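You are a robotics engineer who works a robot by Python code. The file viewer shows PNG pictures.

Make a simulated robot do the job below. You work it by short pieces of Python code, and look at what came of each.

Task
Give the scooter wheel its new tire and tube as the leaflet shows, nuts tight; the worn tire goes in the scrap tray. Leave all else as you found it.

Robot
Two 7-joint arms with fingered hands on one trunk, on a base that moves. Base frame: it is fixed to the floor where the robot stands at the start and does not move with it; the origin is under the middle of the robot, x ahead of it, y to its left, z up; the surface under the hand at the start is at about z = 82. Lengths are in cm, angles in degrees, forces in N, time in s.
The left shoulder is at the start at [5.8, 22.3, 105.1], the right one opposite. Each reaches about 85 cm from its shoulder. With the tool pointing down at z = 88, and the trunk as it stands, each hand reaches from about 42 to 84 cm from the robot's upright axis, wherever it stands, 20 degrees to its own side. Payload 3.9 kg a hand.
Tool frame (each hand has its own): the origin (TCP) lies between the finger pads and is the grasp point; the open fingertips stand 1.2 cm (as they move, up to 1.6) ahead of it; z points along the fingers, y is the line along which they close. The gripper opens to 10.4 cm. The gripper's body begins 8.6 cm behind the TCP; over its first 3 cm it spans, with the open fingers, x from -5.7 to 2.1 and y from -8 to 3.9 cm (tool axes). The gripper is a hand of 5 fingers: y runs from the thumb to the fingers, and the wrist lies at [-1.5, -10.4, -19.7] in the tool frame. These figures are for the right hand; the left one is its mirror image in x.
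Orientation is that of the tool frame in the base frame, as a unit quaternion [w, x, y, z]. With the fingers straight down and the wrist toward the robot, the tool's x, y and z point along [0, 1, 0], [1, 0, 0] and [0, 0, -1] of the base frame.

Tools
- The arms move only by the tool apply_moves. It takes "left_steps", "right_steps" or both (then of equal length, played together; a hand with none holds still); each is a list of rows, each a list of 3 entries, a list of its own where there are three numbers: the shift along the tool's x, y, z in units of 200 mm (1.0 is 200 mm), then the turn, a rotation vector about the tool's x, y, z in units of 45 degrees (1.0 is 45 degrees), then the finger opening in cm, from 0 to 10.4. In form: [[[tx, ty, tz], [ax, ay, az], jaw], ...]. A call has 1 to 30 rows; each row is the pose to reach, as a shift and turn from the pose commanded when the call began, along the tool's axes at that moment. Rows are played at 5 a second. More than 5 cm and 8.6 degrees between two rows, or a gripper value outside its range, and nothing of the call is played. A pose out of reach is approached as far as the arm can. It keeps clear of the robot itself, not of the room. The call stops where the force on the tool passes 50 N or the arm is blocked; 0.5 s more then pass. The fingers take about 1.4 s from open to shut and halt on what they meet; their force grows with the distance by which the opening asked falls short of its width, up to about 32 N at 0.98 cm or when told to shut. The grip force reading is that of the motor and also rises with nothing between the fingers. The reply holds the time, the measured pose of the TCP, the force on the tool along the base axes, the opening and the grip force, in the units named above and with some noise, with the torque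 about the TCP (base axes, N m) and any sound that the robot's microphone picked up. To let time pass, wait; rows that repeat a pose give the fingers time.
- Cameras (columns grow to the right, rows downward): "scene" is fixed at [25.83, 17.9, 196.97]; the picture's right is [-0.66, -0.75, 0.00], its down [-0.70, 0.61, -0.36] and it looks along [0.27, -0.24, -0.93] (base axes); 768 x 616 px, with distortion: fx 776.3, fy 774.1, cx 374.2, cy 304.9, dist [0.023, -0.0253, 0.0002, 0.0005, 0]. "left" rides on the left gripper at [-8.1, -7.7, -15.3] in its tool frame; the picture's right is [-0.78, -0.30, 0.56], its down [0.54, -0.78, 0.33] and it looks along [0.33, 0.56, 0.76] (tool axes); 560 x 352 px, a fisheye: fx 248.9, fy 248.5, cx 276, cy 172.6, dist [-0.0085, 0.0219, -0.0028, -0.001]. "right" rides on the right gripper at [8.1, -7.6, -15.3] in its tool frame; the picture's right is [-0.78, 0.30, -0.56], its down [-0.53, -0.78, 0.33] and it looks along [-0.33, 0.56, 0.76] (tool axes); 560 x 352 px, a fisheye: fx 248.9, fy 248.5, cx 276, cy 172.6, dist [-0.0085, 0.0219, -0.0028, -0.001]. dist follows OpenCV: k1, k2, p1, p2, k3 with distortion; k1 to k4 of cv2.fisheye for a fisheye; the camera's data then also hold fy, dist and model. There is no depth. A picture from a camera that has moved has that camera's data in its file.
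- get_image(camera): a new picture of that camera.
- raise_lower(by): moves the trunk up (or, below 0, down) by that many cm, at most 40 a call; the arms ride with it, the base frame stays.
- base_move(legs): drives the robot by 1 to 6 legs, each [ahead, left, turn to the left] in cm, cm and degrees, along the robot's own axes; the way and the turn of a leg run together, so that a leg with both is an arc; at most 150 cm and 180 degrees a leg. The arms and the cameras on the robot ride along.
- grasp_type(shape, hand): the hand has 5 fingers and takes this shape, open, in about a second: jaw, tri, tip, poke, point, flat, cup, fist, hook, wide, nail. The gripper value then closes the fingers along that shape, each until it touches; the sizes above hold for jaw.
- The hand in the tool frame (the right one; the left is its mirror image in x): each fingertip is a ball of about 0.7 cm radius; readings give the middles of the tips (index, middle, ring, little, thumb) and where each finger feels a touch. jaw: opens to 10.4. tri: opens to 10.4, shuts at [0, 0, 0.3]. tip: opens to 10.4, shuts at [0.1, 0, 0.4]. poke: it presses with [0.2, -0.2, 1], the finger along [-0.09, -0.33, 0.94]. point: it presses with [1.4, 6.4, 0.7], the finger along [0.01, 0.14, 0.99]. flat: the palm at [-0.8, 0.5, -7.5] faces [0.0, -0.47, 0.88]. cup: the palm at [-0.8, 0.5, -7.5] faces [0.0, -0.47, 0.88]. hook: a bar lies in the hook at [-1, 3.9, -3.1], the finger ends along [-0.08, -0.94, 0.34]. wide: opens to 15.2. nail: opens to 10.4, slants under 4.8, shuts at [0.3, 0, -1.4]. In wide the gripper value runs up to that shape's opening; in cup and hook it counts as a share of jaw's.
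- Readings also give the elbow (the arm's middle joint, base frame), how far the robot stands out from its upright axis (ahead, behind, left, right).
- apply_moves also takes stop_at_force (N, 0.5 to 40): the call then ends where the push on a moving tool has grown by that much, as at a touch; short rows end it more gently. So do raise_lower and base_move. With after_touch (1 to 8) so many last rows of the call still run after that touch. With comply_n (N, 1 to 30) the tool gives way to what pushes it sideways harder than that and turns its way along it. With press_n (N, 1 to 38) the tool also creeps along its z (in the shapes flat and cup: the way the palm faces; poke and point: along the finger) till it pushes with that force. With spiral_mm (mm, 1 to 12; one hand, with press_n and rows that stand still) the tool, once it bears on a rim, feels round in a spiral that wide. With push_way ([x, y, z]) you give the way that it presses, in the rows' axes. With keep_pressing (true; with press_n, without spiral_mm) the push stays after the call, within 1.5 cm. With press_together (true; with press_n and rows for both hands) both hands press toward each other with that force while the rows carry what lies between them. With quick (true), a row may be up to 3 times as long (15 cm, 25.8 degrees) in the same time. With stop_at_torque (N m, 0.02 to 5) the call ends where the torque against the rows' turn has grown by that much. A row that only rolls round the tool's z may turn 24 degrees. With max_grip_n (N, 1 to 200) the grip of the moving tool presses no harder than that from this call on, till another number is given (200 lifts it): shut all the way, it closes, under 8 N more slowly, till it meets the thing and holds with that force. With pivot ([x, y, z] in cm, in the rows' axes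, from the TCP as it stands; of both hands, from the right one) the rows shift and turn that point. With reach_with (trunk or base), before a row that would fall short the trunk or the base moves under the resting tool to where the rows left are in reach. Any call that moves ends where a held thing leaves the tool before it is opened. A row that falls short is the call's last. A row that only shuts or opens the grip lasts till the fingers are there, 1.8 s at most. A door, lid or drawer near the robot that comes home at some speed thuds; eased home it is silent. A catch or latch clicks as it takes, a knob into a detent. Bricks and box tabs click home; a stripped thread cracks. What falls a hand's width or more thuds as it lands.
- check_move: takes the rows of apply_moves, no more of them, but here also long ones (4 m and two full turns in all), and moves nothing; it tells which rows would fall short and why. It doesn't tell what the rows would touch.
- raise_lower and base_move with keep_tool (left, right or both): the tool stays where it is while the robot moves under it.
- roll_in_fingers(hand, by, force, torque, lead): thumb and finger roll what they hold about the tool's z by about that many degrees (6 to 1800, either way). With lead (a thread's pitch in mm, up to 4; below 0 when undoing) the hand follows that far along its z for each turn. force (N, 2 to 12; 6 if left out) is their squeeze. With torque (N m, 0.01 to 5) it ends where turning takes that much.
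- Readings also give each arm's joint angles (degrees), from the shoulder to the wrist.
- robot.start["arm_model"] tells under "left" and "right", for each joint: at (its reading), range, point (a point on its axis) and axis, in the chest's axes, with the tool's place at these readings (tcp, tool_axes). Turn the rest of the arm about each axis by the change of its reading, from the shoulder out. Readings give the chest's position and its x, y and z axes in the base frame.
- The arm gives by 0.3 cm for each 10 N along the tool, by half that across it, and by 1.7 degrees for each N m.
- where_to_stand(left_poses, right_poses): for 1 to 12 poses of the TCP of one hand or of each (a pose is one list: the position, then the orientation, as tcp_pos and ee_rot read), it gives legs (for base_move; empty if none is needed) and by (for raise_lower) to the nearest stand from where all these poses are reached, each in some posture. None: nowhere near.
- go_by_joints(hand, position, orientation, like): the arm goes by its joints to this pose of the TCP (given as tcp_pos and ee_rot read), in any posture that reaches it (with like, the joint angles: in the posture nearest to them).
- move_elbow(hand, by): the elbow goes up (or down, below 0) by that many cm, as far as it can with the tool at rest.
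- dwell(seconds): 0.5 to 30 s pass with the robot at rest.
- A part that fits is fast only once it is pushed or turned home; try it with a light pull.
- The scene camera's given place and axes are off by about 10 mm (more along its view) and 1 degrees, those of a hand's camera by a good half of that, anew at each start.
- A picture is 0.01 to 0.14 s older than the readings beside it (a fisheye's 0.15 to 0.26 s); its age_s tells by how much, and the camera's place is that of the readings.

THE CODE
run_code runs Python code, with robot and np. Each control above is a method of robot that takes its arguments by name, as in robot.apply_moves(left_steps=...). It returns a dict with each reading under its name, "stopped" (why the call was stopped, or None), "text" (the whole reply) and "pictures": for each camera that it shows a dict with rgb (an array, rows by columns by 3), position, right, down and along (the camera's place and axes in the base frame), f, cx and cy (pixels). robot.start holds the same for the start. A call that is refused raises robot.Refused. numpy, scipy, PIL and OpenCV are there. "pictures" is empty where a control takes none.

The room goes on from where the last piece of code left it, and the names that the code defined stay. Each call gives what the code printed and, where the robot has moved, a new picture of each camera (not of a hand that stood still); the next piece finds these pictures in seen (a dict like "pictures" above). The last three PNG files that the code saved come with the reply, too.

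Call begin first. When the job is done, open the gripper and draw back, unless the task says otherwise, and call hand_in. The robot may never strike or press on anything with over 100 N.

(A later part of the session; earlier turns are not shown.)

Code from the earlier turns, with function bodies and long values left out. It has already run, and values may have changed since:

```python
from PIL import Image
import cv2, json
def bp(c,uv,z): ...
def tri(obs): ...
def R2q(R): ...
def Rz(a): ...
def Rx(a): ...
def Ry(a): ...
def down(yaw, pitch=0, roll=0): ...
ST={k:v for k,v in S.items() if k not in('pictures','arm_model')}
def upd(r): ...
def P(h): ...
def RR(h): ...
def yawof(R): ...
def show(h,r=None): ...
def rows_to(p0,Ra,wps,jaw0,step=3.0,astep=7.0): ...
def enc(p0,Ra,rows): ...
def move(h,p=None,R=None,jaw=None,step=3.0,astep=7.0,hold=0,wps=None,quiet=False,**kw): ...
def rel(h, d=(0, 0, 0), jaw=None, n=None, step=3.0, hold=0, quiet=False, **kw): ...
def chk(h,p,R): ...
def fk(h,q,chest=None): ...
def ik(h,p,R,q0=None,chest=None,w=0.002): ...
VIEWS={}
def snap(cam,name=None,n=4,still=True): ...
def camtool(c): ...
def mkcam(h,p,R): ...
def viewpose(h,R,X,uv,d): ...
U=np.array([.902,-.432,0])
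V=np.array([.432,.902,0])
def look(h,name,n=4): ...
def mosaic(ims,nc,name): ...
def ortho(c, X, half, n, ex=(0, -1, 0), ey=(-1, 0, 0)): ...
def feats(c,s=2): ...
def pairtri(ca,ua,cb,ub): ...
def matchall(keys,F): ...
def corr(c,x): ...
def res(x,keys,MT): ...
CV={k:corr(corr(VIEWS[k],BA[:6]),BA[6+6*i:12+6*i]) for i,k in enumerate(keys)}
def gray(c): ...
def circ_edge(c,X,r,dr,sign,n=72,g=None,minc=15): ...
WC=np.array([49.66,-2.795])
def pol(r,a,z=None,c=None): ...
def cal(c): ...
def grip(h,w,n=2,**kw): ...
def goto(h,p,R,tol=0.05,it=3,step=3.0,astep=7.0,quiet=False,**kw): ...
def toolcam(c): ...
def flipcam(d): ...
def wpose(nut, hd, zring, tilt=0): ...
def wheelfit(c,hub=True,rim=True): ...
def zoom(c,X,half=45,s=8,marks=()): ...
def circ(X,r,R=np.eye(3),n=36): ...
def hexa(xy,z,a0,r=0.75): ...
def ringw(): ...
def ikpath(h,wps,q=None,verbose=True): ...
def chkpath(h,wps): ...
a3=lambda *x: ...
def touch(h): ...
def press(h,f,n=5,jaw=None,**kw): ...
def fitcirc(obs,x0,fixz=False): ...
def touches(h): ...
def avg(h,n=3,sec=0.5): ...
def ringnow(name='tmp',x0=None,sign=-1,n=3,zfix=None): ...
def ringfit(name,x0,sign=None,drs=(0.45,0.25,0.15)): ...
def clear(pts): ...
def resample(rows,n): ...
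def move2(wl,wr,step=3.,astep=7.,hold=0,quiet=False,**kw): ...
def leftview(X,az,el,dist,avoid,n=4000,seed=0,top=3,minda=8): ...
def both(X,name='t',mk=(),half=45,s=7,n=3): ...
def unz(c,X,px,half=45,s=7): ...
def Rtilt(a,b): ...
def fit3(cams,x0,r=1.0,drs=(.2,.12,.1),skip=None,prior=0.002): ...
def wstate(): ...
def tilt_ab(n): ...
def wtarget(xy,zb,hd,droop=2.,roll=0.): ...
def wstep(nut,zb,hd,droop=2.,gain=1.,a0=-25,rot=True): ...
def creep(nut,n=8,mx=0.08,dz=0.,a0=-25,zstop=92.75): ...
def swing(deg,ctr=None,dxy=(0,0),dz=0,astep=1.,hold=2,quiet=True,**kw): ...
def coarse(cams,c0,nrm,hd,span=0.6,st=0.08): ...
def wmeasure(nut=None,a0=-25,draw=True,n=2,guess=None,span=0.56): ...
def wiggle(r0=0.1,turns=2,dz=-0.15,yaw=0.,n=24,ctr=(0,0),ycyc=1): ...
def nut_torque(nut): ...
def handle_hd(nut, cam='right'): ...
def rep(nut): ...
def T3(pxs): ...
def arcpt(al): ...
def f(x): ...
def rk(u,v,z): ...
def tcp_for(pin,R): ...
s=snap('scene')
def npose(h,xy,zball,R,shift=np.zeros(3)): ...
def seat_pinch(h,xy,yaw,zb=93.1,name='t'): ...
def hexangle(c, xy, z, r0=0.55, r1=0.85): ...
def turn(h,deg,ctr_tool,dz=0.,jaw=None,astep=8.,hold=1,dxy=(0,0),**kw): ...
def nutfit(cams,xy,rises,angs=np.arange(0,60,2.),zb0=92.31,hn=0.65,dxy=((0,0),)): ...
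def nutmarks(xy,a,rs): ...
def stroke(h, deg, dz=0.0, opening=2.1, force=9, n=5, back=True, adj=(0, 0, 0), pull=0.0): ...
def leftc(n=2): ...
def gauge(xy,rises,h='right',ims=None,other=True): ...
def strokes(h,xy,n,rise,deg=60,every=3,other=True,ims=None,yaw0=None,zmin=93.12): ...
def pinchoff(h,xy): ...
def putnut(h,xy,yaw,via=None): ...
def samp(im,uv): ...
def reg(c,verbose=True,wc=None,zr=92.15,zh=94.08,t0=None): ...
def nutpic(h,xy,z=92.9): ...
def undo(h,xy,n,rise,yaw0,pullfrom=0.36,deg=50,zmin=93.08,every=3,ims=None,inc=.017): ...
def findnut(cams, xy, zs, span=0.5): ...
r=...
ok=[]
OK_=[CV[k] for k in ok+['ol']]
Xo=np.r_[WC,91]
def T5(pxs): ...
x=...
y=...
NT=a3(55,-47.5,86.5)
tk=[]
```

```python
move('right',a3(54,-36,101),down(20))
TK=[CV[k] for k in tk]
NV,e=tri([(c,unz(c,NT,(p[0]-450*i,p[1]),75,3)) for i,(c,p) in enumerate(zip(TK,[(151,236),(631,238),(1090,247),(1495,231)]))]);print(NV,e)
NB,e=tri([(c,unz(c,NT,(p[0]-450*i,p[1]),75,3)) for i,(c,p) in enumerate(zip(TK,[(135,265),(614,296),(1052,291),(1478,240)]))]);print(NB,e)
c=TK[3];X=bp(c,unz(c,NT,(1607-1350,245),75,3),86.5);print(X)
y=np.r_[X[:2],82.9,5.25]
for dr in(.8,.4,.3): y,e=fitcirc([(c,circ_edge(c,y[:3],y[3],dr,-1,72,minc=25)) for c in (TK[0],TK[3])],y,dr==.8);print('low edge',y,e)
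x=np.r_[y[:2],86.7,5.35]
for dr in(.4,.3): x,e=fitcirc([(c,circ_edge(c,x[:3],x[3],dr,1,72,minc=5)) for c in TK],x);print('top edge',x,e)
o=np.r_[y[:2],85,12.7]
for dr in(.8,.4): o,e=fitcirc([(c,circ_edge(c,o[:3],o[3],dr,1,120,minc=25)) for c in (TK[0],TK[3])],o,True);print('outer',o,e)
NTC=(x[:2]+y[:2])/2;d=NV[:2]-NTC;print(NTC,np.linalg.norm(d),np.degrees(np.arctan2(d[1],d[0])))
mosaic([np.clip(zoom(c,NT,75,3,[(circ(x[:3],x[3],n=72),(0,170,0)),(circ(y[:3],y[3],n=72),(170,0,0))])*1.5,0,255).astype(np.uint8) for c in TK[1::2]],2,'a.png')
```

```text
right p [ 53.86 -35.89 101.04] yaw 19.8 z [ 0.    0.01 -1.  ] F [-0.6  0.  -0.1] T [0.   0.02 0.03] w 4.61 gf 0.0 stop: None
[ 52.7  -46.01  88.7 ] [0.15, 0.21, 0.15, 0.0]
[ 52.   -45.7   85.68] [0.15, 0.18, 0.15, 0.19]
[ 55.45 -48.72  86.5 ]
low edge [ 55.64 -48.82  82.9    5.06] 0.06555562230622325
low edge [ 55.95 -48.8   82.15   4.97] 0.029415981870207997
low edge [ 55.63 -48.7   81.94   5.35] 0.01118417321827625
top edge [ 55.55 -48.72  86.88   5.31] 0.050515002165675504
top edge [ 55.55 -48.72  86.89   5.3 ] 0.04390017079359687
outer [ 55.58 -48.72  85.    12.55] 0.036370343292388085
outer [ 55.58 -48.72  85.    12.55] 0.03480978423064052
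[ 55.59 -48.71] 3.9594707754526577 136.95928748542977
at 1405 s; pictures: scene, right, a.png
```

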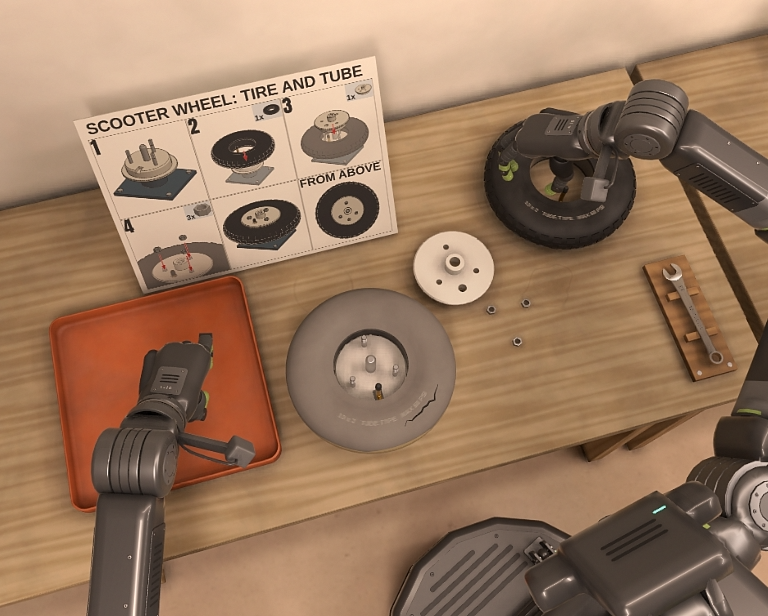

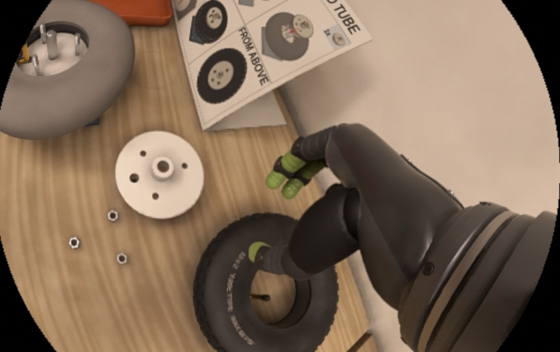

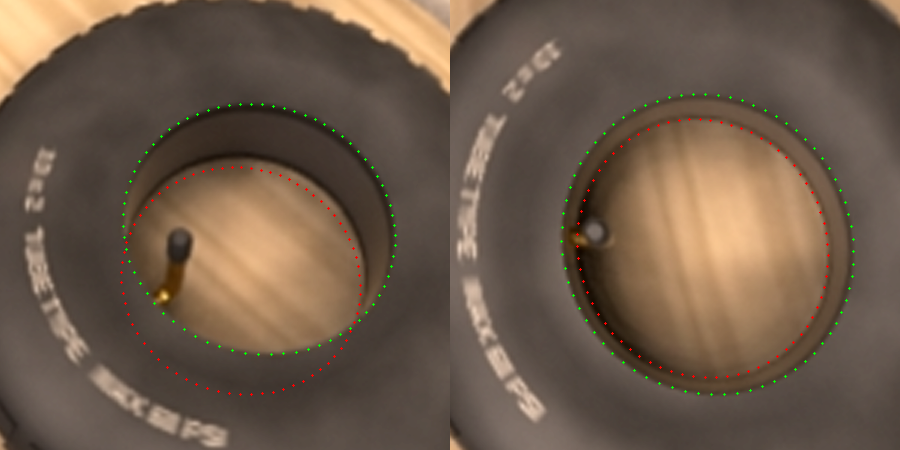

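```python
NTC=np.array([55.58,-48.72]);sc=cal(snap('scene'))
TR=np.array([bp(sc,uv,84.2) for uv in[(48.5,320),(241,275),(284,461),(73,514)]]);print(TR,TR.mean(0),TR@U,TR@V)
move('left',a3(50,14,101),down(-55,8))
upd(robot.grasp_type(shape='tri',hand='left'));grip('left',8.5,3,max_grip_n=200);print(ST['left_fingertips'])
def tire_grasp(h,ctr,zmid,al,pitch=8.5,rc=8.95):
    R=down(al-180,pitch);return pol(rc,al,zmid+.55,ctr)-R@a3(0,-.08,.35),R
p,R=tire_grasp('left',WC,89.4,125);print(p,ik('left',p,R))
goto('left',p+[0,0,5],R,tol=.2)
c=cal(snap('left'));cr=cal(snap('right'))
tips=P('left')+np.array(ST['left_fingertips'])@RR('left').T-[0,0,5];d=tips[:,:2]-WC;print(np.c_[np.linalg.norm(d,axis=1),np.degrees(np.arctan2(d[:,1],d[:,0])),tips[:,2]])
x=np.r_[WC,91.2,5.39]
for dr in(.5,.3): x,e=fitcirc([(c,circ_edge(c,x[:3],x[3],dr,1,72))],x,True)
print(x,e)
Image.fromarray(zoom(c,pol(4,125,91),80,4,[(circ(np.r_[WC,91.2],5.39,n=72),(0,255,0))]+[(circ(t,.62,n=16),(255,0,0)) for t in tips[[0,1,4]]])).save('a.png')
```

```text
[[88.78 28.91 84.2 ]
 [75.91  1.79 84.2 ]
 [48.33 14.63 84.2 ]
 [61.53 41.65 84.2 ]] [68.64 21.74 84.2 ] [67.59 67.7  37.27 37.51] [64.43 34.41 34.07 64.15]
left p [ 50.17  14.26 100.93] yaw -55.0 z [ 0.08 -0.12 -0.99] F [-0.9  0.1  0. ] T [ 0.01  0.02 -0.04] w 2.67 gf 0.0 stop: None
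[[-0.81, 4.83, 0.37], [0.93, 4.83, 0.47], [2.49, -0.75, -5.5], [3.64, -0.82, -6.22], [0.0, -5.08, 0.25]]
[44.54  4.51 90.31] (array([100.29,  47.44, -82.5 , 124.55,  75.07, -54.61,  27.64]), 0.001377646430609551)
left p [44.46  4.56 95.31] yaw -55.2 z [ 0.08 -0.12 -0.99] F [-0.7 -0.1  0.4] T [ 0.    0.03 -0.01] w 8.52 gf 0.0 stop: None
[[  4.27 136.77  90.65]
 [  4.25 113.19  90.55]
 [ 10.83 111.9   95.64]
 [ 11.3  106.4   96.34]
 [ 14.   125.08  89.32]]
[49.7  -2.7  91.2   5.43] 0.05620526230481371
at 1414 s; pictures: scene, left, a.png
```

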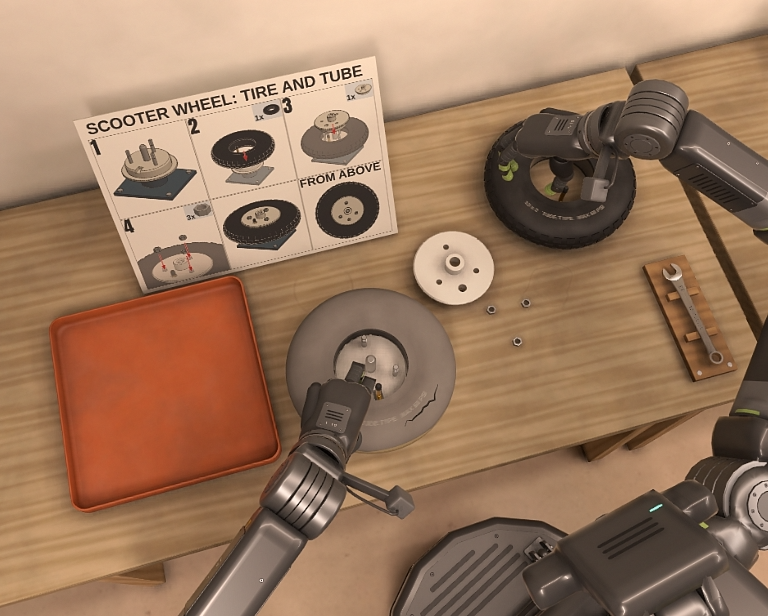

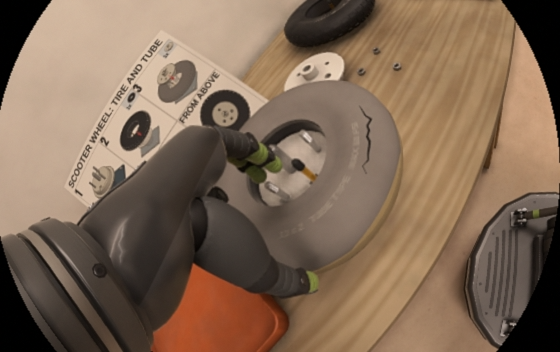

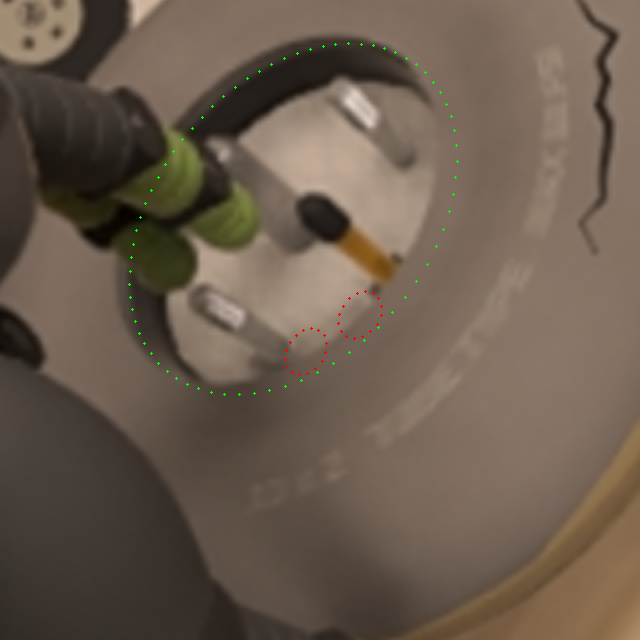

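```python
r=move('left',p+[.05,.08,.1],R,step=.4,hold=3,stop_at_force=3);print(touch('left'))
if not r['stopped']:
    grip('left',0,4,max_grip_n=7);grip('left',0,4,max_grip_n=200);a=avg('left',2);show('left');print(a)
    CV['tg0']=cal(snap('left','tg0'))
    for dz in(.5,.6):
        r=rel('left',[0,0,dz],step=.2,hold=3,stop_at_force=14);print(ST['left_mean force'],touch('left'))
    CV['tg1']=cal(snap('left','tg1'));cr=cal(snap('right'))
    mosaic([zoom(CV['tg0'],pol(4,125,91),90,3),zoom(CV['tg1'],pol(4,125,92),90,3)],2,'a.png')
```

```text
left p [44.55  4.56 91.44] yaw -55.4 z [ 0.09 -0.12 -0.99] F [-2.2 -2.3 -0.7] T [ 0.06 -0.04 -0.15] w 8.53 gf 0.1 stop: stopped in row 12 (left hand): the force on the tool changed by as much as was asked; the commanded pose now lies on the row's line, as far along as the tool got
left_touch: [-, [1.42, 5.99, -0.84], -, -, -]
at 1417 s; pictures: scene, left
```

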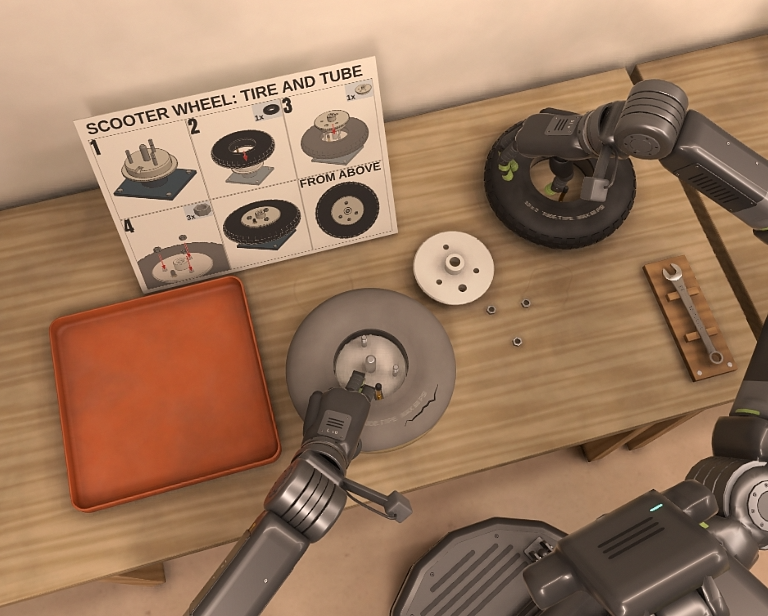

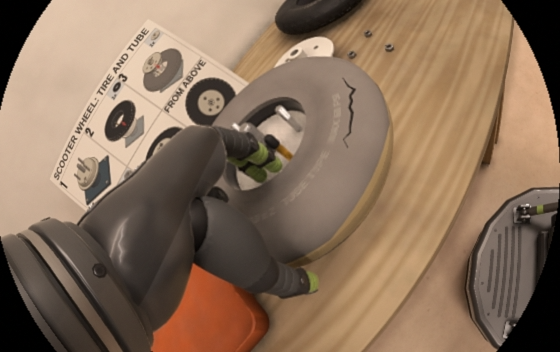

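```python
rel('left',[-.1,-.1,8],step=1,quiet=True)
move('left',wps=[(a3(48,22,103),down(-40)),(a3(45,44,104),down(0))])
TRC=TR.mean(0)[:2]
p,R=tire_grasp('right',WC,89.4,-98);pT,RT=tire_grasp('right',TRC,85.2,-145);pN,RN=tire_grasp('right',NTC,84.9,-98-18.2)
for a_,b_ in((p,R),(pT,RT),(pN,RN)): print(a_,ik('right',a_,b_))
grip('right',8.6,2)
move('right',p+[0,-3,9],R);goto('right',p+[0,0,4.5],R,tol=.2);print(ST['right_joint angles'])
c=cal(snap('right'))
x=np.r_[WC,91.2,5.39]
for dr in(.5,.3): x,e=fitcirc([(c,circ_edge(c,x[:3],x[3],dr,1,72))],x,True)
print(x,e)
r=move('right',p,R,step=.4,hold=3,stop_at_force=3);print(touch('right'))
```

```text
left p [ 44.82  44.02 104.03] yaw 0.0 z [ 0.  0. -1.] F [ 0.4  0.5 -0.4] T [-0.01  0.01  0.02] w 8.57 gf 0.1 stop: None
[ 48.42 -11.63  90.31] (array([ 93.49,  51.67, -73.85, 103.2 , 113.02, -62.72, -34.83]), 0.0010648278527053032)
[61.33 16.63 86.11] (array([ 98.97,  -0.69, -88.41,  68.58,  58.88, -54.72,  43.57]), 0.001315245336786003)
[ 51.64 -56.73  85.81] (array([  92.29,   59.29,  -65.19,   23.3 ,  117.24, -100.31,  -95.48]), 0.008835970096394235)
right p [ 48.3  -14.63  99.36] yaw 82.1 z [ 0.02  0.15 -0.99] F [ 0.  -0.2  0.3] T [-0.02  0.02  0.  ] w 8.51 gf 0.0 stop: None
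right p [ 48.45 -11.66  94.78] yaw 81.9 z [ 0.02  0.15 -0.99] F [ 0.  -0.6 -0.2] T [-0.01 -0.02  0.01] w 8.51 gf 0.0 stop: None
[102.9, 51.5, -78.1, 101.9, 118.8, -64.0, -33.6]
[49.99 -2.43 91.2   5.44] 0.020696151491855552
right p [ 48.61 -11.46  90.6 ] yaw 81.9 z [ 0.02  0.15 -0.99] F [ 0.8 -0.2  0.1] T [ 0.02  0.   -0.01] w 8.51 gf 0.1 stop: None
no touch
at 1434 s; pictures: scene, right, left
```

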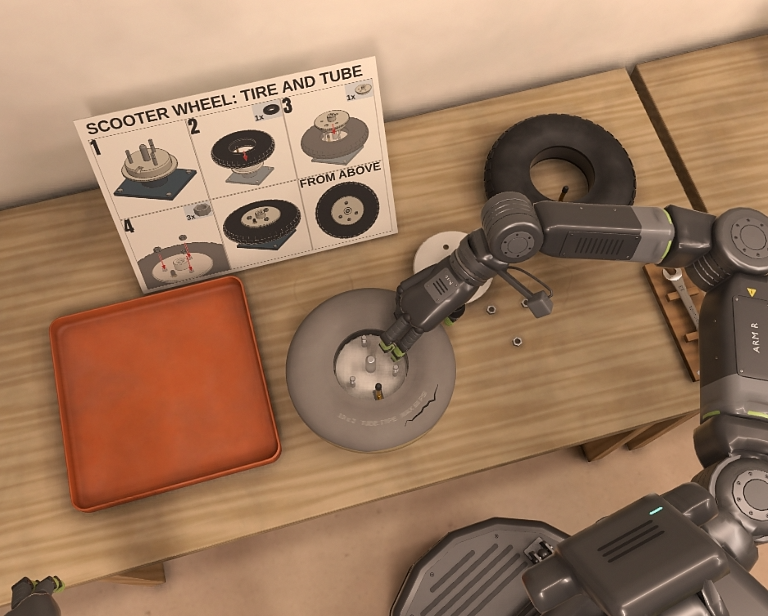

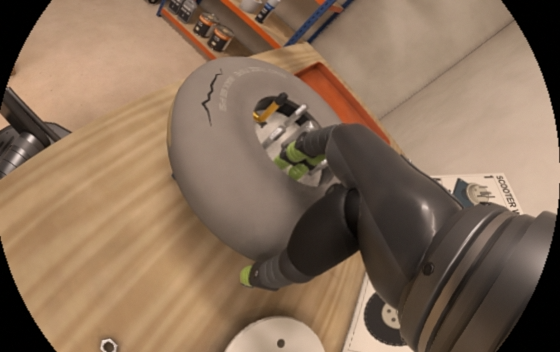

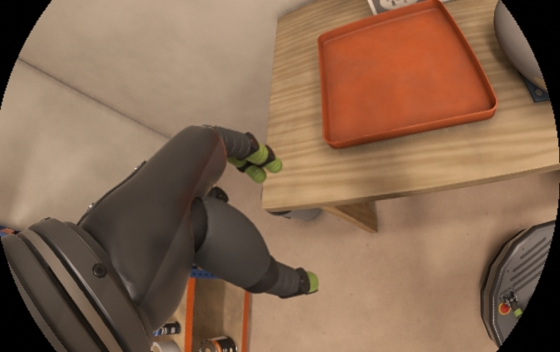

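```python
rel('right',[0,0,-.2],hold=1,stop_at_force=3,quiet=True)
grip('right',0,4,max_grip_n=7);grip('right',0,4,max_grip_n=200);a=avg('right',2);show('right');print(a)
CV['tg0']=cal(snap('right','tg0'));TG0=(P('right'),RR('right'));s0=snap('scene',n=2)
for dz in(.5,.6):
    r=rel('right',[0,0,dz],step=.2,hold=3,stop_at_force=14);print(ST['right_mean force'],touch('right'))
CV['tg1']=cal(snap('right','tg1'))
def holefit(c,X,r=5.39,fixr=True):
    x=np.r_[X,r]
    for dr in(.6,.3): x,e=fitcirc([(c,circ_edge(c,x[:3],x[3],dr,1,72))],x,True)
    return x,e
mosaic([cv2.resize(VIEWS[k]['rgb'][30:290,140:380],None,fx=2.5,fy=2.5,interpolation=cv2.INTER_CUBIC) for k in('tg0','tg1')],2,'a.png')
```

```text
right p [ 48.44 -11.43  90.48] yaw 82.1 z [ 0.02  0.14 -0.99] F [-1.  -1.7  1.1] T [-0.13 -0.04  0.07] w 5.82 gf 32.3 stop: None
{'F': array([-0.57, -1.54,  1.46]), 'T': array([-0.11, -0.04,  0.07]), 'touch': [array([0.89, 3.56, 0.42]), array([-0.98,  3.69,  0.52]), None, None, array([-0.01, -3.61,  0.35])], 'tips': array([[ 0.83,  3.97,  0.43],
       [-0.88,  4.06,  0.36],
       [-2.49, -0.37, -6.45],
       [-3.67, -0.6 , -6.95],
       [-0.03, -4.08,  0.38]])}
right p [ 48.51 -11.67  90.62] yaw 82.0 z [ 0.02  0.12 -0.99] F [-0.1  0.  -4.9] T [-0.46  0.07  0.01] w 5.79 gf 32.3 stop: None
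[0.08, 0.57, -5.24] right_touch: [[0.83, 3.59, 0.31], [-0.95, 3.56, 0.28], -, -, [0.03, -3.56, 0.38]]
right p [ 48.43 -11.55  91.24] yaw 81.8 z [ 0.02  0.12 -0.99] F [ 1.2  1.9 -5.7] T [-0.51  0.12 -0.02] w 5.79 gf 31.8 stop: None
[0.54, 1.34, -5.92] right_touch: [[0.87, 3.73, 0.32], [-1.04, 3.57, 0.41], -, -, [0.04, -3.6, 0.36]]
at 1441 s; pictures: scene, right, a.png
```

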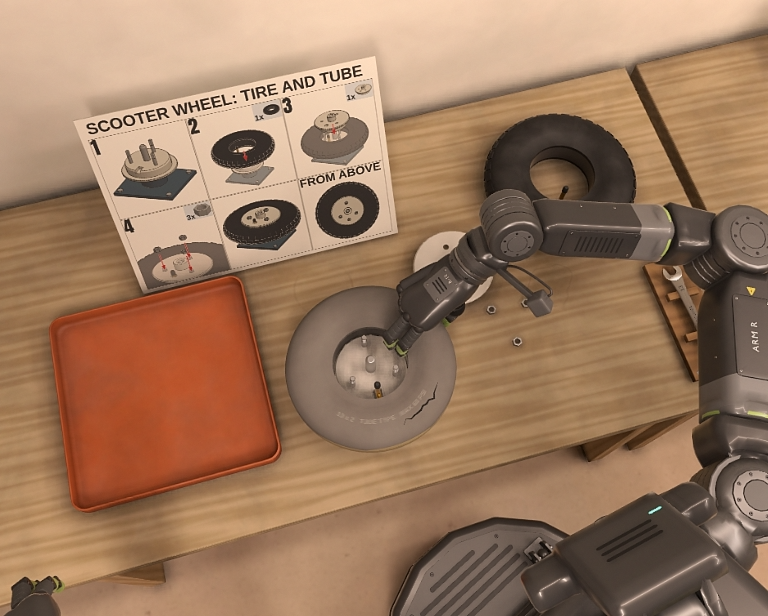

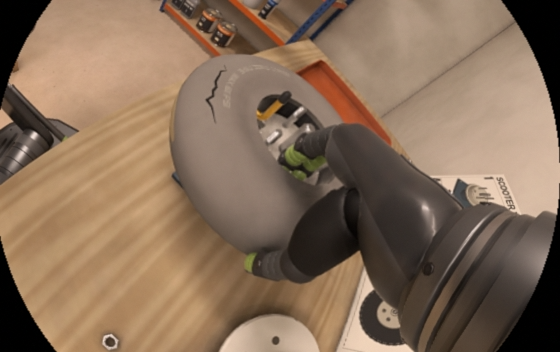

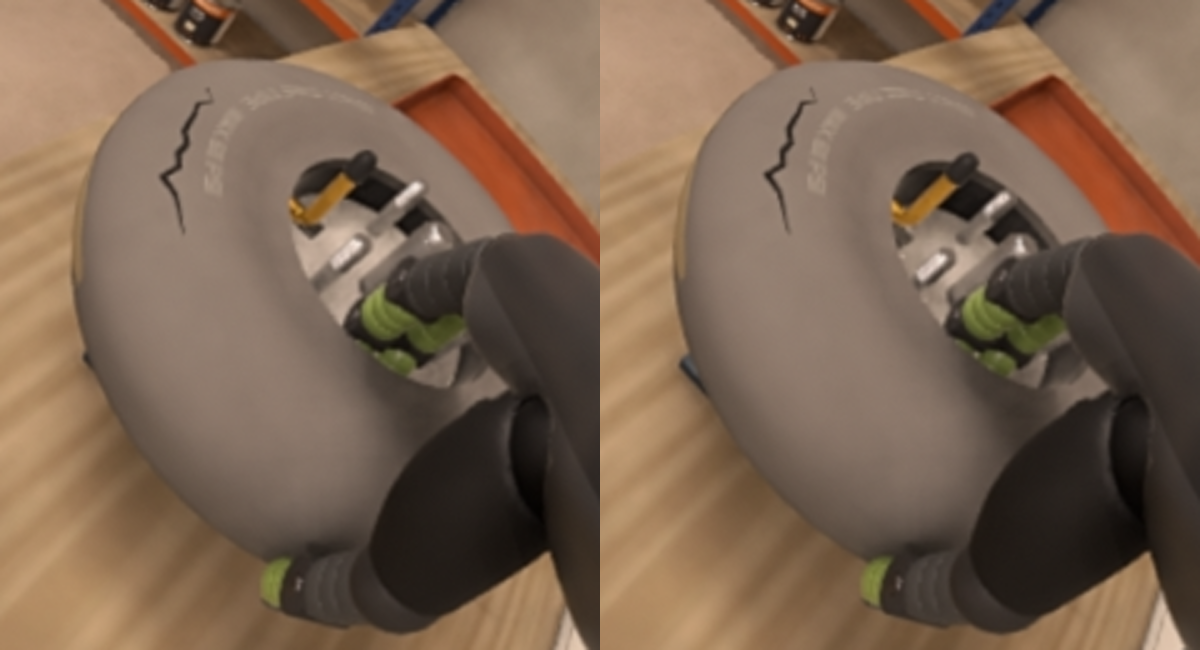

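```python
p,R=tire_grasp('right',WC,89.4,-98);dlt=TG0[0]-p;print(dlt)
r=move('right',P('right')+[0,0,2.2],down(82,9),step=.3,astep=.5,hold=1,stop_at_force=5)
if not r['stopped']: r=rel('right',[0,0,6.3],step=.6,hold=1,stop_at_force=5)
print(ST['right_wrist_force'],touch('right'))
if not r['stopped']:
    wps=[]
    for t in np.linspace(.2,1,5):
        p,R=tire_grasp('right',WC+(TRC-WC)*t,98.8,-98+(-145+98)*t,9.5);wps.append((p,R))
    print(chkpath('right',wps+[tire_grasp('right',TRC,85.2,-145,9.5)])[1][:150])
    r=move('right',wps=wps,step=1.3,astep=3,hold=2);print(touch('right'),ST['right_joint angles'])
```

```text
[0.02 0.2  0.17]
right p [ 48.39 -11.62  93.78] yaw 82.1 z [ 0.03  0.17 -0.98] F [-0.1 -0.3 -4.6] T [-0.44  0.05 -0.03] w 5.77 gf 32.0 stop: None
right p [ 48.53 -11.48 100.03] yaw 82.0 z [ 0.03  0.17 -0.98] F [-0.9  0.  -4.1] T [-0.46  0.08 -0.01] w 5.68 gf 32.1 stop: None
[-0.9, 0.0, -4.1] right_touch: [[0.94, 3.58, 0.41], [-0.95, 3.6, 0.34], -, -, [0.01, -3.64, 0.39]]
every row is in reach
right fingertips at the last pose, as now bent (base frame): [[64.0, 19.6, 86.3], [65.0, 18.1, 86.3], [61.4, 13.7, 92.4], [61.9,
right p [61.16 16.61 99.47] yaw 35.0 z [ 0.13  0.1  -0.99] F [ 0.5  0.9 -4.9] T [-0.27  0.37  0.01] w 5.61 gf 32.2 stop: None
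right_touch: [[0.94, 3.62, 0.26], [-0.91, 3.58, 0.34], -, -, [-0.01, -3.58, 0.28]] [118.1, -0.8, -93.2, 65.9, 80.5, -55.3, 39.8]
at 1453 s; pictures: scene, right
```

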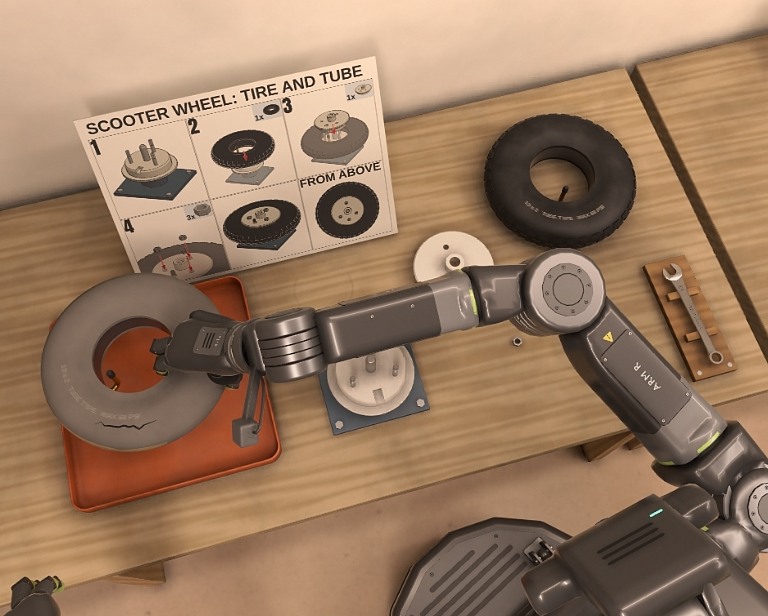

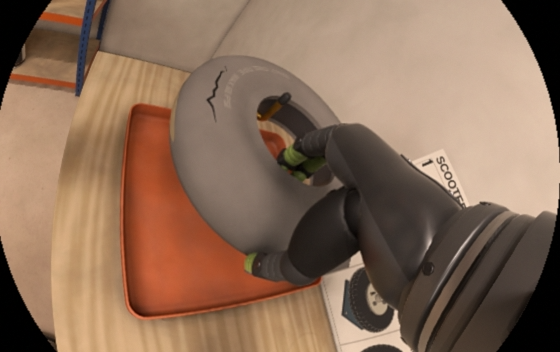

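```python
p,R=tire_grasp('right',TRC+[.15,.15],87.3,-145,9.0)
r=move('right',p,R,step=1,hold=1,stop_at_force=6)
if not r['stopped']:
    r=rel('right',[0,0,-3],step=.2,stop_at_force=4.5);a=avg('right',2);print(a['F'],a['T'],ST['right_elbow'])
    if r['stopped']:
        if a['F'][2]<-2: rel('right',[0,0,-.15],hold=3);print(ST['right_mean force'])
        grip('right',7.5,2);grip('right',8.4,2);show('right');print(touch('right'))
        r=rel('right',[0,0,8],step=.7,stop_at_force=4)
```

```text
right p [61.63 16.6  88.4 ] yaw 35.1 z [ 0.13  0.09 -0.99] F [ 0.3 -0.9 -5.6] T [-0.27  0.35  0.  ] w 5.6 gf 31.4 stop: None
right p [61.6  16.65 85.82] yaw 34.9 z [ 0.13  0.09 -0.99] F [-1.4 -0.8 -1.9] T [-0.15  0.25 -0.06] w 5.59 gf 32.2 stop: stopped in row 15 (right hand): the force on the tool changed by as much as was asked; the commanded pose now lies on the row's line, as far along as the tool got
[-0.53 -0.61 -3.37] [-0.22  0.25 -0.06] [38.55, -19.7, 107.67]
right p [61.59 16.64 85.8 ] yaw 34.9 z [ 0.13  0.09 -0.99] F [1.9 1.9 0. ] T [-0.25  0.28 -0.06] w 5.6 gf 32.3 stop: None
[1.0, 0.59, -0.4]
right p [61.45 16.65 85.76] yaw 35.1 z [ 0.13  0.09 -0.99] F [-0.7 -0.2 -0.6] T [0.02 0.02 0.01] w 8.6 gf 0.0 stop: None
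no touch
right p [61.57 16.64 93.53] yaw 35.1 z [ 0.13  0.09 -0.99] F [-0.9  0.4  0.4] T [0.04 0.01 0.  ] w 8.6 gf 0.1 stop: None
at 1472 s; pictures: scene, right
```

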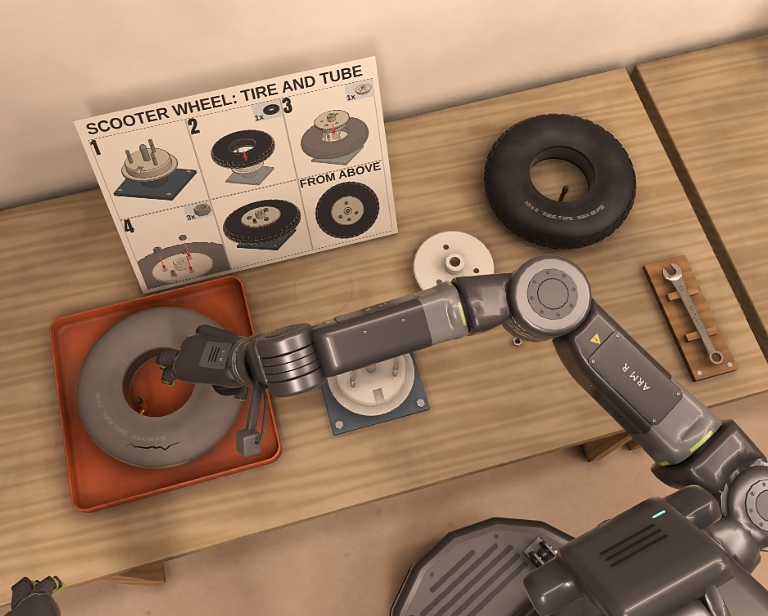

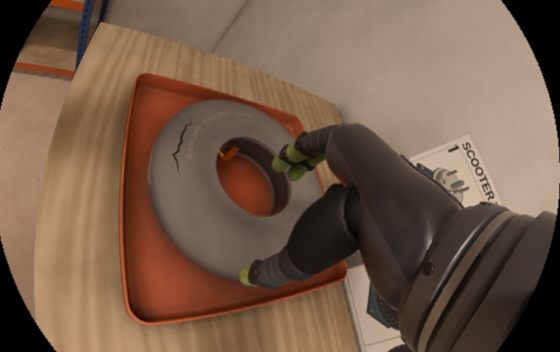

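```python
pN,RN=tire_grasp('right',NTC,84.88,-120)
move('right',wps=[(a3(60,14,100),down(35,9)),(a3(52,-20,101),down(45,9)),(pN+[0,2,11],RN)]);print(ST['right_joint angles'])
pL=a3(58,5,107);print(ik('left',pL,down(-42)))
move('left',wps=[(a3(52,25,106),down(-20)),(pL,down(-42))],hold=2)
cl=CV['bare']=cal(look('left','bare'))
x=np.r_[WC,89.36,5.05]
Image.fromarray(ortho(cl,np.r_[WC,89.36],8,640)).save('a.png')
goto('right',pN+[0,0,5],RN,tol=.2);print(ST['right_joint angles'],ST['chest position'])
c=cal(snap('right'));x=np.r_[NTC,86.88,5.3]
o=np.r_[NTC,85,12.55]
Image.fromarray(np.clip(zoom(c,np.r_[NTC,86],90,3,[(circ(x[:3],5.3,n=72),(0,170,0)),(circ(NV,.4,n=12),(170,0,0))])*1.4,0,255).astype(np.uint8)).save('b.png')
```

```text
right p [ 51.11 -54.31  96.96] yaw 59.8 z [ 0.07  0.13 -0.99] F [ 0.2 -0.3 -0.3] T [0.02 0.01 0.01] w 8.6 gf 0.1 stop: None
[107.4, 66.6, -77.4, 41.2, 122.9, -98.4, -76.8]
(array([115.26,  25.9 , -74.44,  78.73,  91.33, -78.55,  13.98]), 0.0010828292912229)
left p [ 57.7    5.27 107.1 ] yaw -41.9 z [-0. -0. -1.] F [ 0.7 -0.5 -0.2] T [-0.01  0.    0.01] w 8.57 gf 0.1 stop: None
right p [ 51.19 -56.46  90.81] yaw 60.0 z [ 0.08  0.12 -0.99] F [-0.1 -0.8 -0.1] T [ 0.   -0.01  0.  ] w 8.6 gf 0.0 stop: None
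[97.7, 65.7, -76.1, 35.7, 124.9, -95.1, -85.8] [1.8, -0.25, 106.28]
at 1485 s; pictures: scene, right, left, a.png, b.png
```

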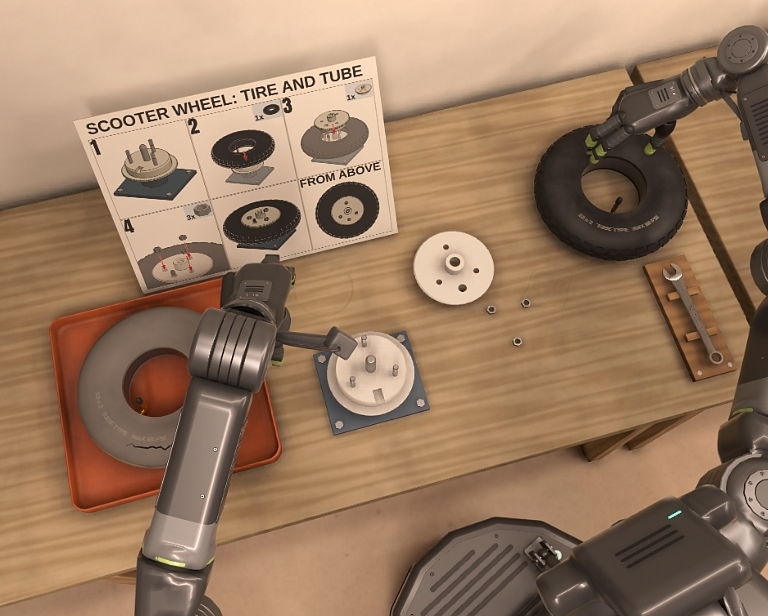

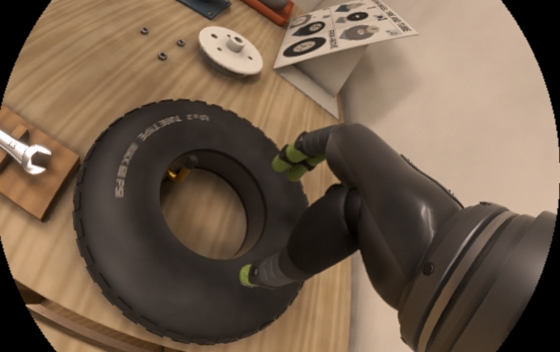

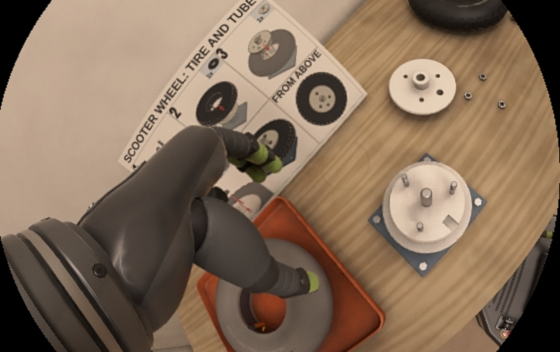

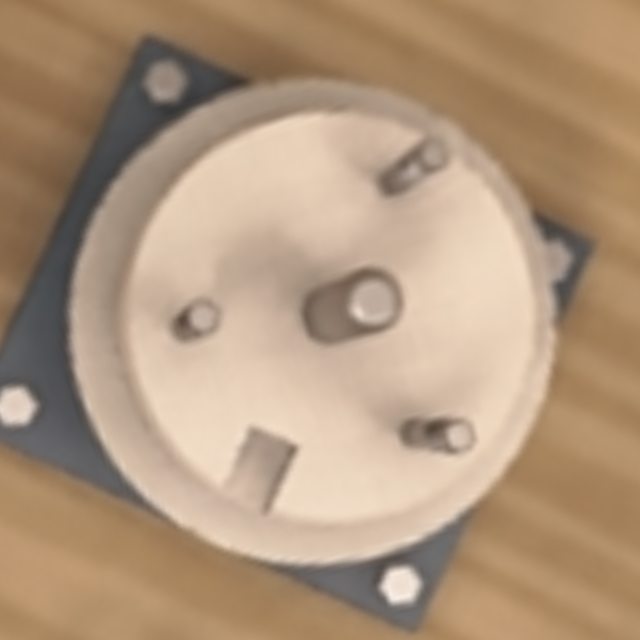

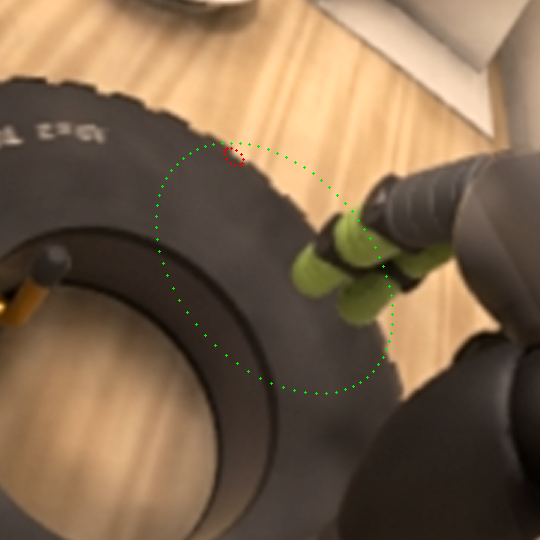

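```python
cl2=cal(snap('left'));print('left pic change near tire',np.abs(VIEWS['bare']['rgbf'][0:35,400:520]-cl2['rgbf'][0:35,400:520]).mean())
mosaic([cv2.resize(k['rgb'][0:120,370:530],None,fx=3,fy=3) for k in(VIEWS['bare'],cl2)],2,'b.png')
rel('right',[0,0,4],quiet=True)
sc=cal(snap('scene'));g0=bp(sc,(610,189),86.9);print(g0)
NT=np.r_[g0[:2],86.5];tk=[]
for i,(yaw,pit,rol,uv,d) in enumerate([(35,0,0,(150,200),26),(10,0,0,(150,200),26),(-15,0,0,(150,130),28),(15,15,0,(150,250),27)]):
    R=down(yaw,pit,rol);p=viewpose('right',R,NT,uv,d);q,e=ik('right',p,R);print(p,round(e,2))
    if e>1. or p[2]<94.5 or p@U>80: continue
    move('right',p,R,quiet=True);CV['nt%d'%i]=cal(look('right','nt%d'%i));tk.append('nt%d'%i)
TK=[CV[k] for k in tk]
mosaic([np.clip(zoom(c,NT,70,3)*1.5,0,255).astype(np.uint8) for c in TK],4,'a.png');print(ST['right_joint angles'],tk)
```

```text
left pic change near tire 35.257042
[ 48.54 -52.67  86.9 ]
[ 54.43 -59.48  96.4 ] 0.0
[ 51.   -61.33  96.4 ] 0.0
[ 40.01 -63.93  95.63] 0.0
[ 52.12 -58.42  99.05] 0.0
[107.1, 85.1, -79.7, 72.3, 109.9, -61.8, -31.1] ['nt0', 'nt1', 'nt2', 'nt3']
at 1493 s; pictures: scene, right, b.png, a.png
```

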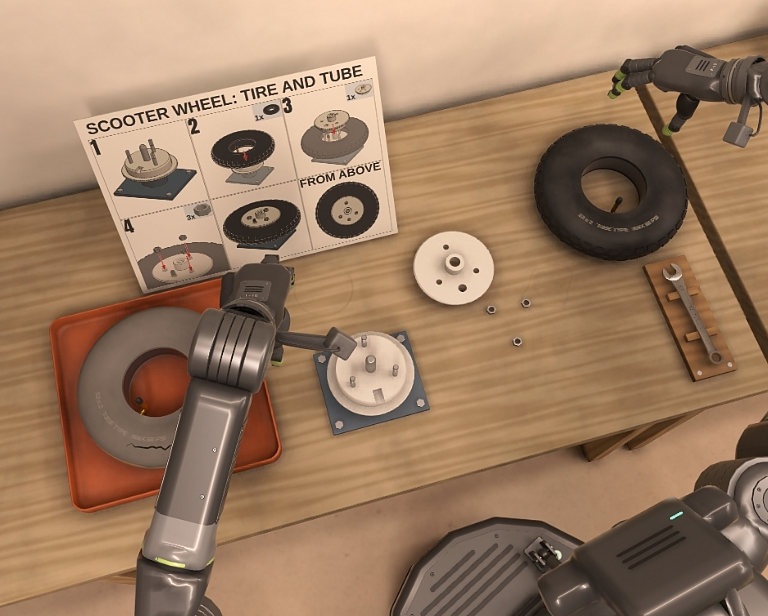

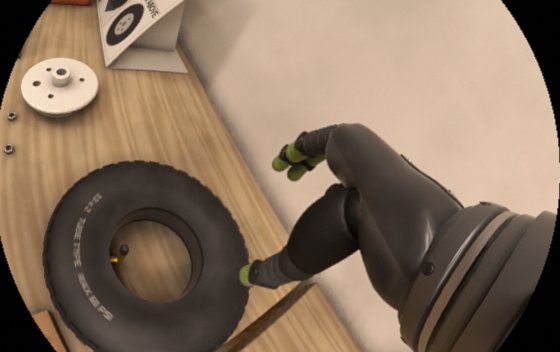

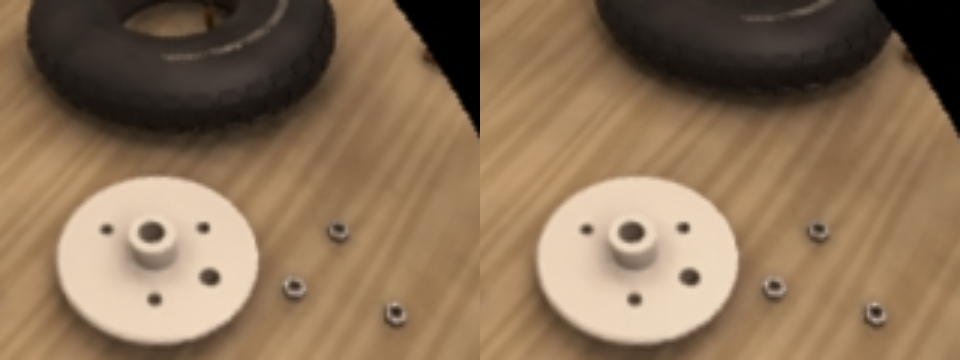

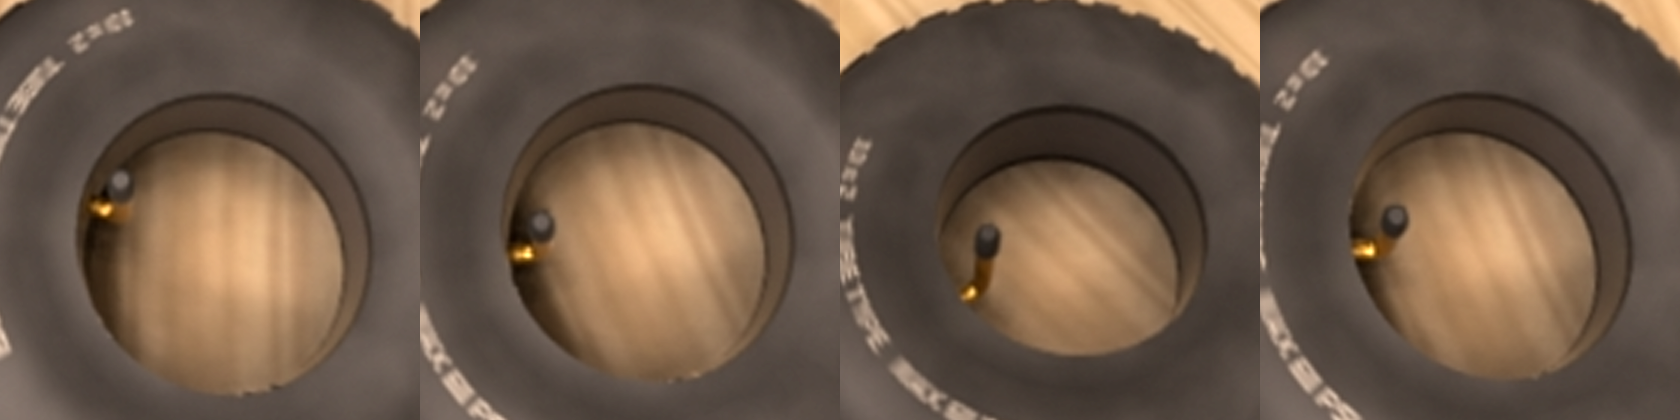

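```python
import inspect
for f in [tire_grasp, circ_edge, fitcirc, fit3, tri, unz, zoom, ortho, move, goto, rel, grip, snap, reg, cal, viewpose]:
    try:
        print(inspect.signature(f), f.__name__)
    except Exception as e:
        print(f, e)
print(P('right'),P('left'))
s=robot.get_image('scene')
from PIL import Image
print(type(s), s.keys() if hasattr(s,'keys') else None)
```

```text
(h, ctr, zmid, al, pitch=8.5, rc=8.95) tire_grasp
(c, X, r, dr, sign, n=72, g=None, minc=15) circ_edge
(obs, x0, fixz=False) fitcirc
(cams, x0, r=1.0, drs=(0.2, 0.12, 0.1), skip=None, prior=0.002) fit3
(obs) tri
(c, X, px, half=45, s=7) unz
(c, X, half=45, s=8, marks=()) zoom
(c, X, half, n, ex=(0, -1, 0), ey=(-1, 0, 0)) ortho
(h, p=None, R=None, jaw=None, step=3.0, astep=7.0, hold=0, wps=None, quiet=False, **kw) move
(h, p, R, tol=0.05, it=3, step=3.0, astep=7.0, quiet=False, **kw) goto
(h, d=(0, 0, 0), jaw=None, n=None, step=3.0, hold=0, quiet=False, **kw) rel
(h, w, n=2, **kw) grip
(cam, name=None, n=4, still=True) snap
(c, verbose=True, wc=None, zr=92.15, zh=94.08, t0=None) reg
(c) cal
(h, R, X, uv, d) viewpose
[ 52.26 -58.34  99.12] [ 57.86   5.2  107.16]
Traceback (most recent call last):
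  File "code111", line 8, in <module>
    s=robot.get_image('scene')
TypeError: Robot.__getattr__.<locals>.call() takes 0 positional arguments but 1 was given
at 1493 s; pictures: none, as the robot has not moved
```

```python
cs=cal(snap('scene','scene_now'))
cr=cal(snap('right','right_now'))
print(cs.keys())
NT=a3([48.54,-52.67,86.5]) if False else np.array([48.54,-52.67,86.5])
print(NT, NTC)
Image.fromarray(np.asarray(cs['rgb']).astype(np.uint8)).save('scene_now.png')
Image.fromarray(np.asarray(cr['rgb']).astype(np.uint8)).resize((1120,704),Image.LANCZOS).save('right_now.png')
```

```text
dict_keys(['position', 'right', 'down', 'along', 'f', 'cx', 'cy', 'fy', 'dist', 'model', 'age_s', 'rgb', 'rgbf', 'cam'])
[ 48.54 -52.67  86.5 ] [ 55.58 -48.72]
at 1493 s; pictures: scene_now.png, right_now.png
```

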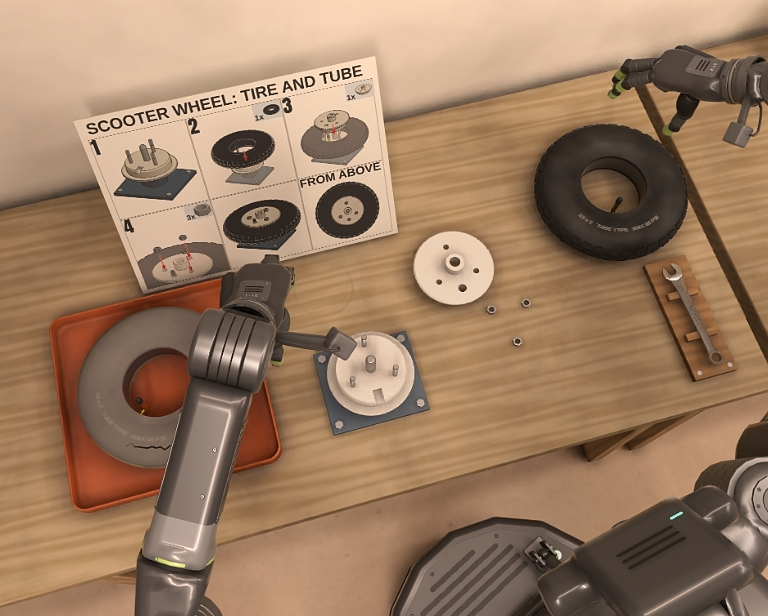

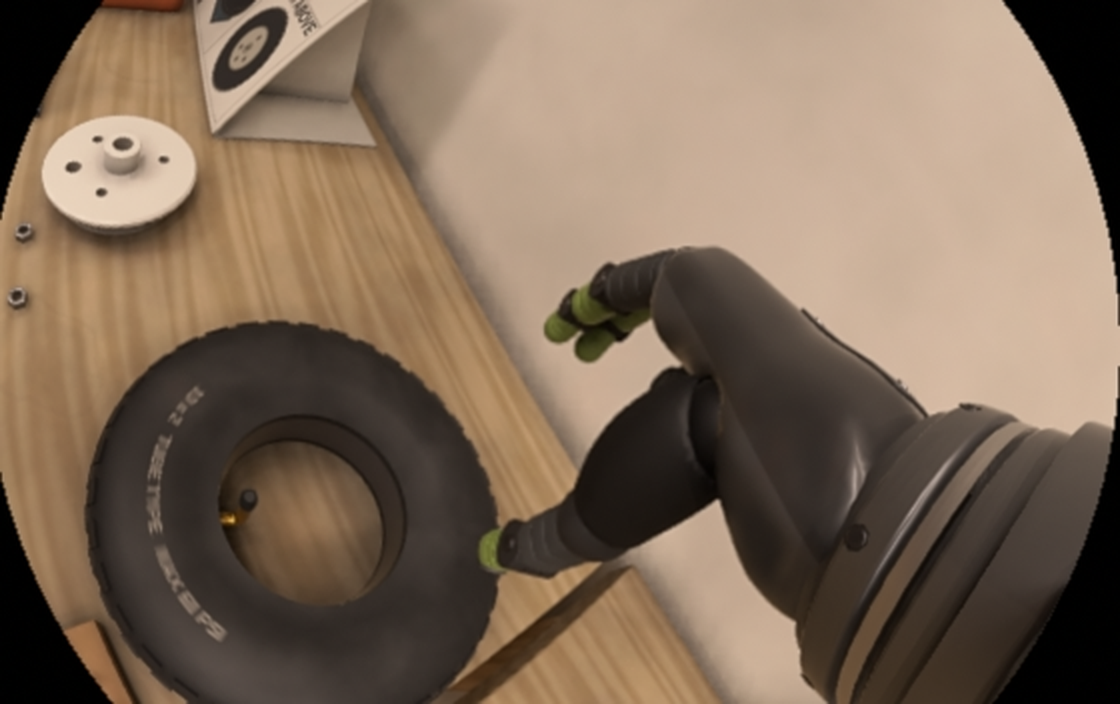

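```python
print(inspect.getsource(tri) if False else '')
px=[(121,181),(541,222),(987,235),(1395,215)]
obs=[(TK[i],unz(TK[i],NT,(px[i][0]-420*i,px[i][1]),70,3)) for i in range(4)]
cap=tri(obs); print('cap',cap)
x=np.array([48.7,-52.9,86.88,5.3])
for dr in (0.8,0.5,0.3,0.25):
    ob=[]
    for c in TK+[cr]:
        pts=circ_edge(c,x[:3],x[3],dr,+1,minc=5)
        ob.append((c,pts))
    res=fitcirc(ob,x)
    print(dr,[len(o[1]) for o in ob],res)
    x=res[0] if isinstance(res,tuple) else res
```

```text
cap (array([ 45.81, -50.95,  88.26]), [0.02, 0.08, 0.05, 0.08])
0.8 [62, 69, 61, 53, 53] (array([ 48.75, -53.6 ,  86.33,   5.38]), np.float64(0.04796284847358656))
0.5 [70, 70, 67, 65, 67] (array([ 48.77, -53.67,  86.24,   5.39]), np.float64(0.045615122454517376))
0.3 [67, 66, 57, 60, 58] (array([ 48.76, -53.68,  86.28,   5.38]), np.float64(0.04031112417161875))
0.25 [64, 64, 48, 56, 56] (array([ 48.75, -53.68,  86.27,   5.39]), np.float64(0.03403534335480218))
at 1493 s; pictures: none, as the robot has not moved
```

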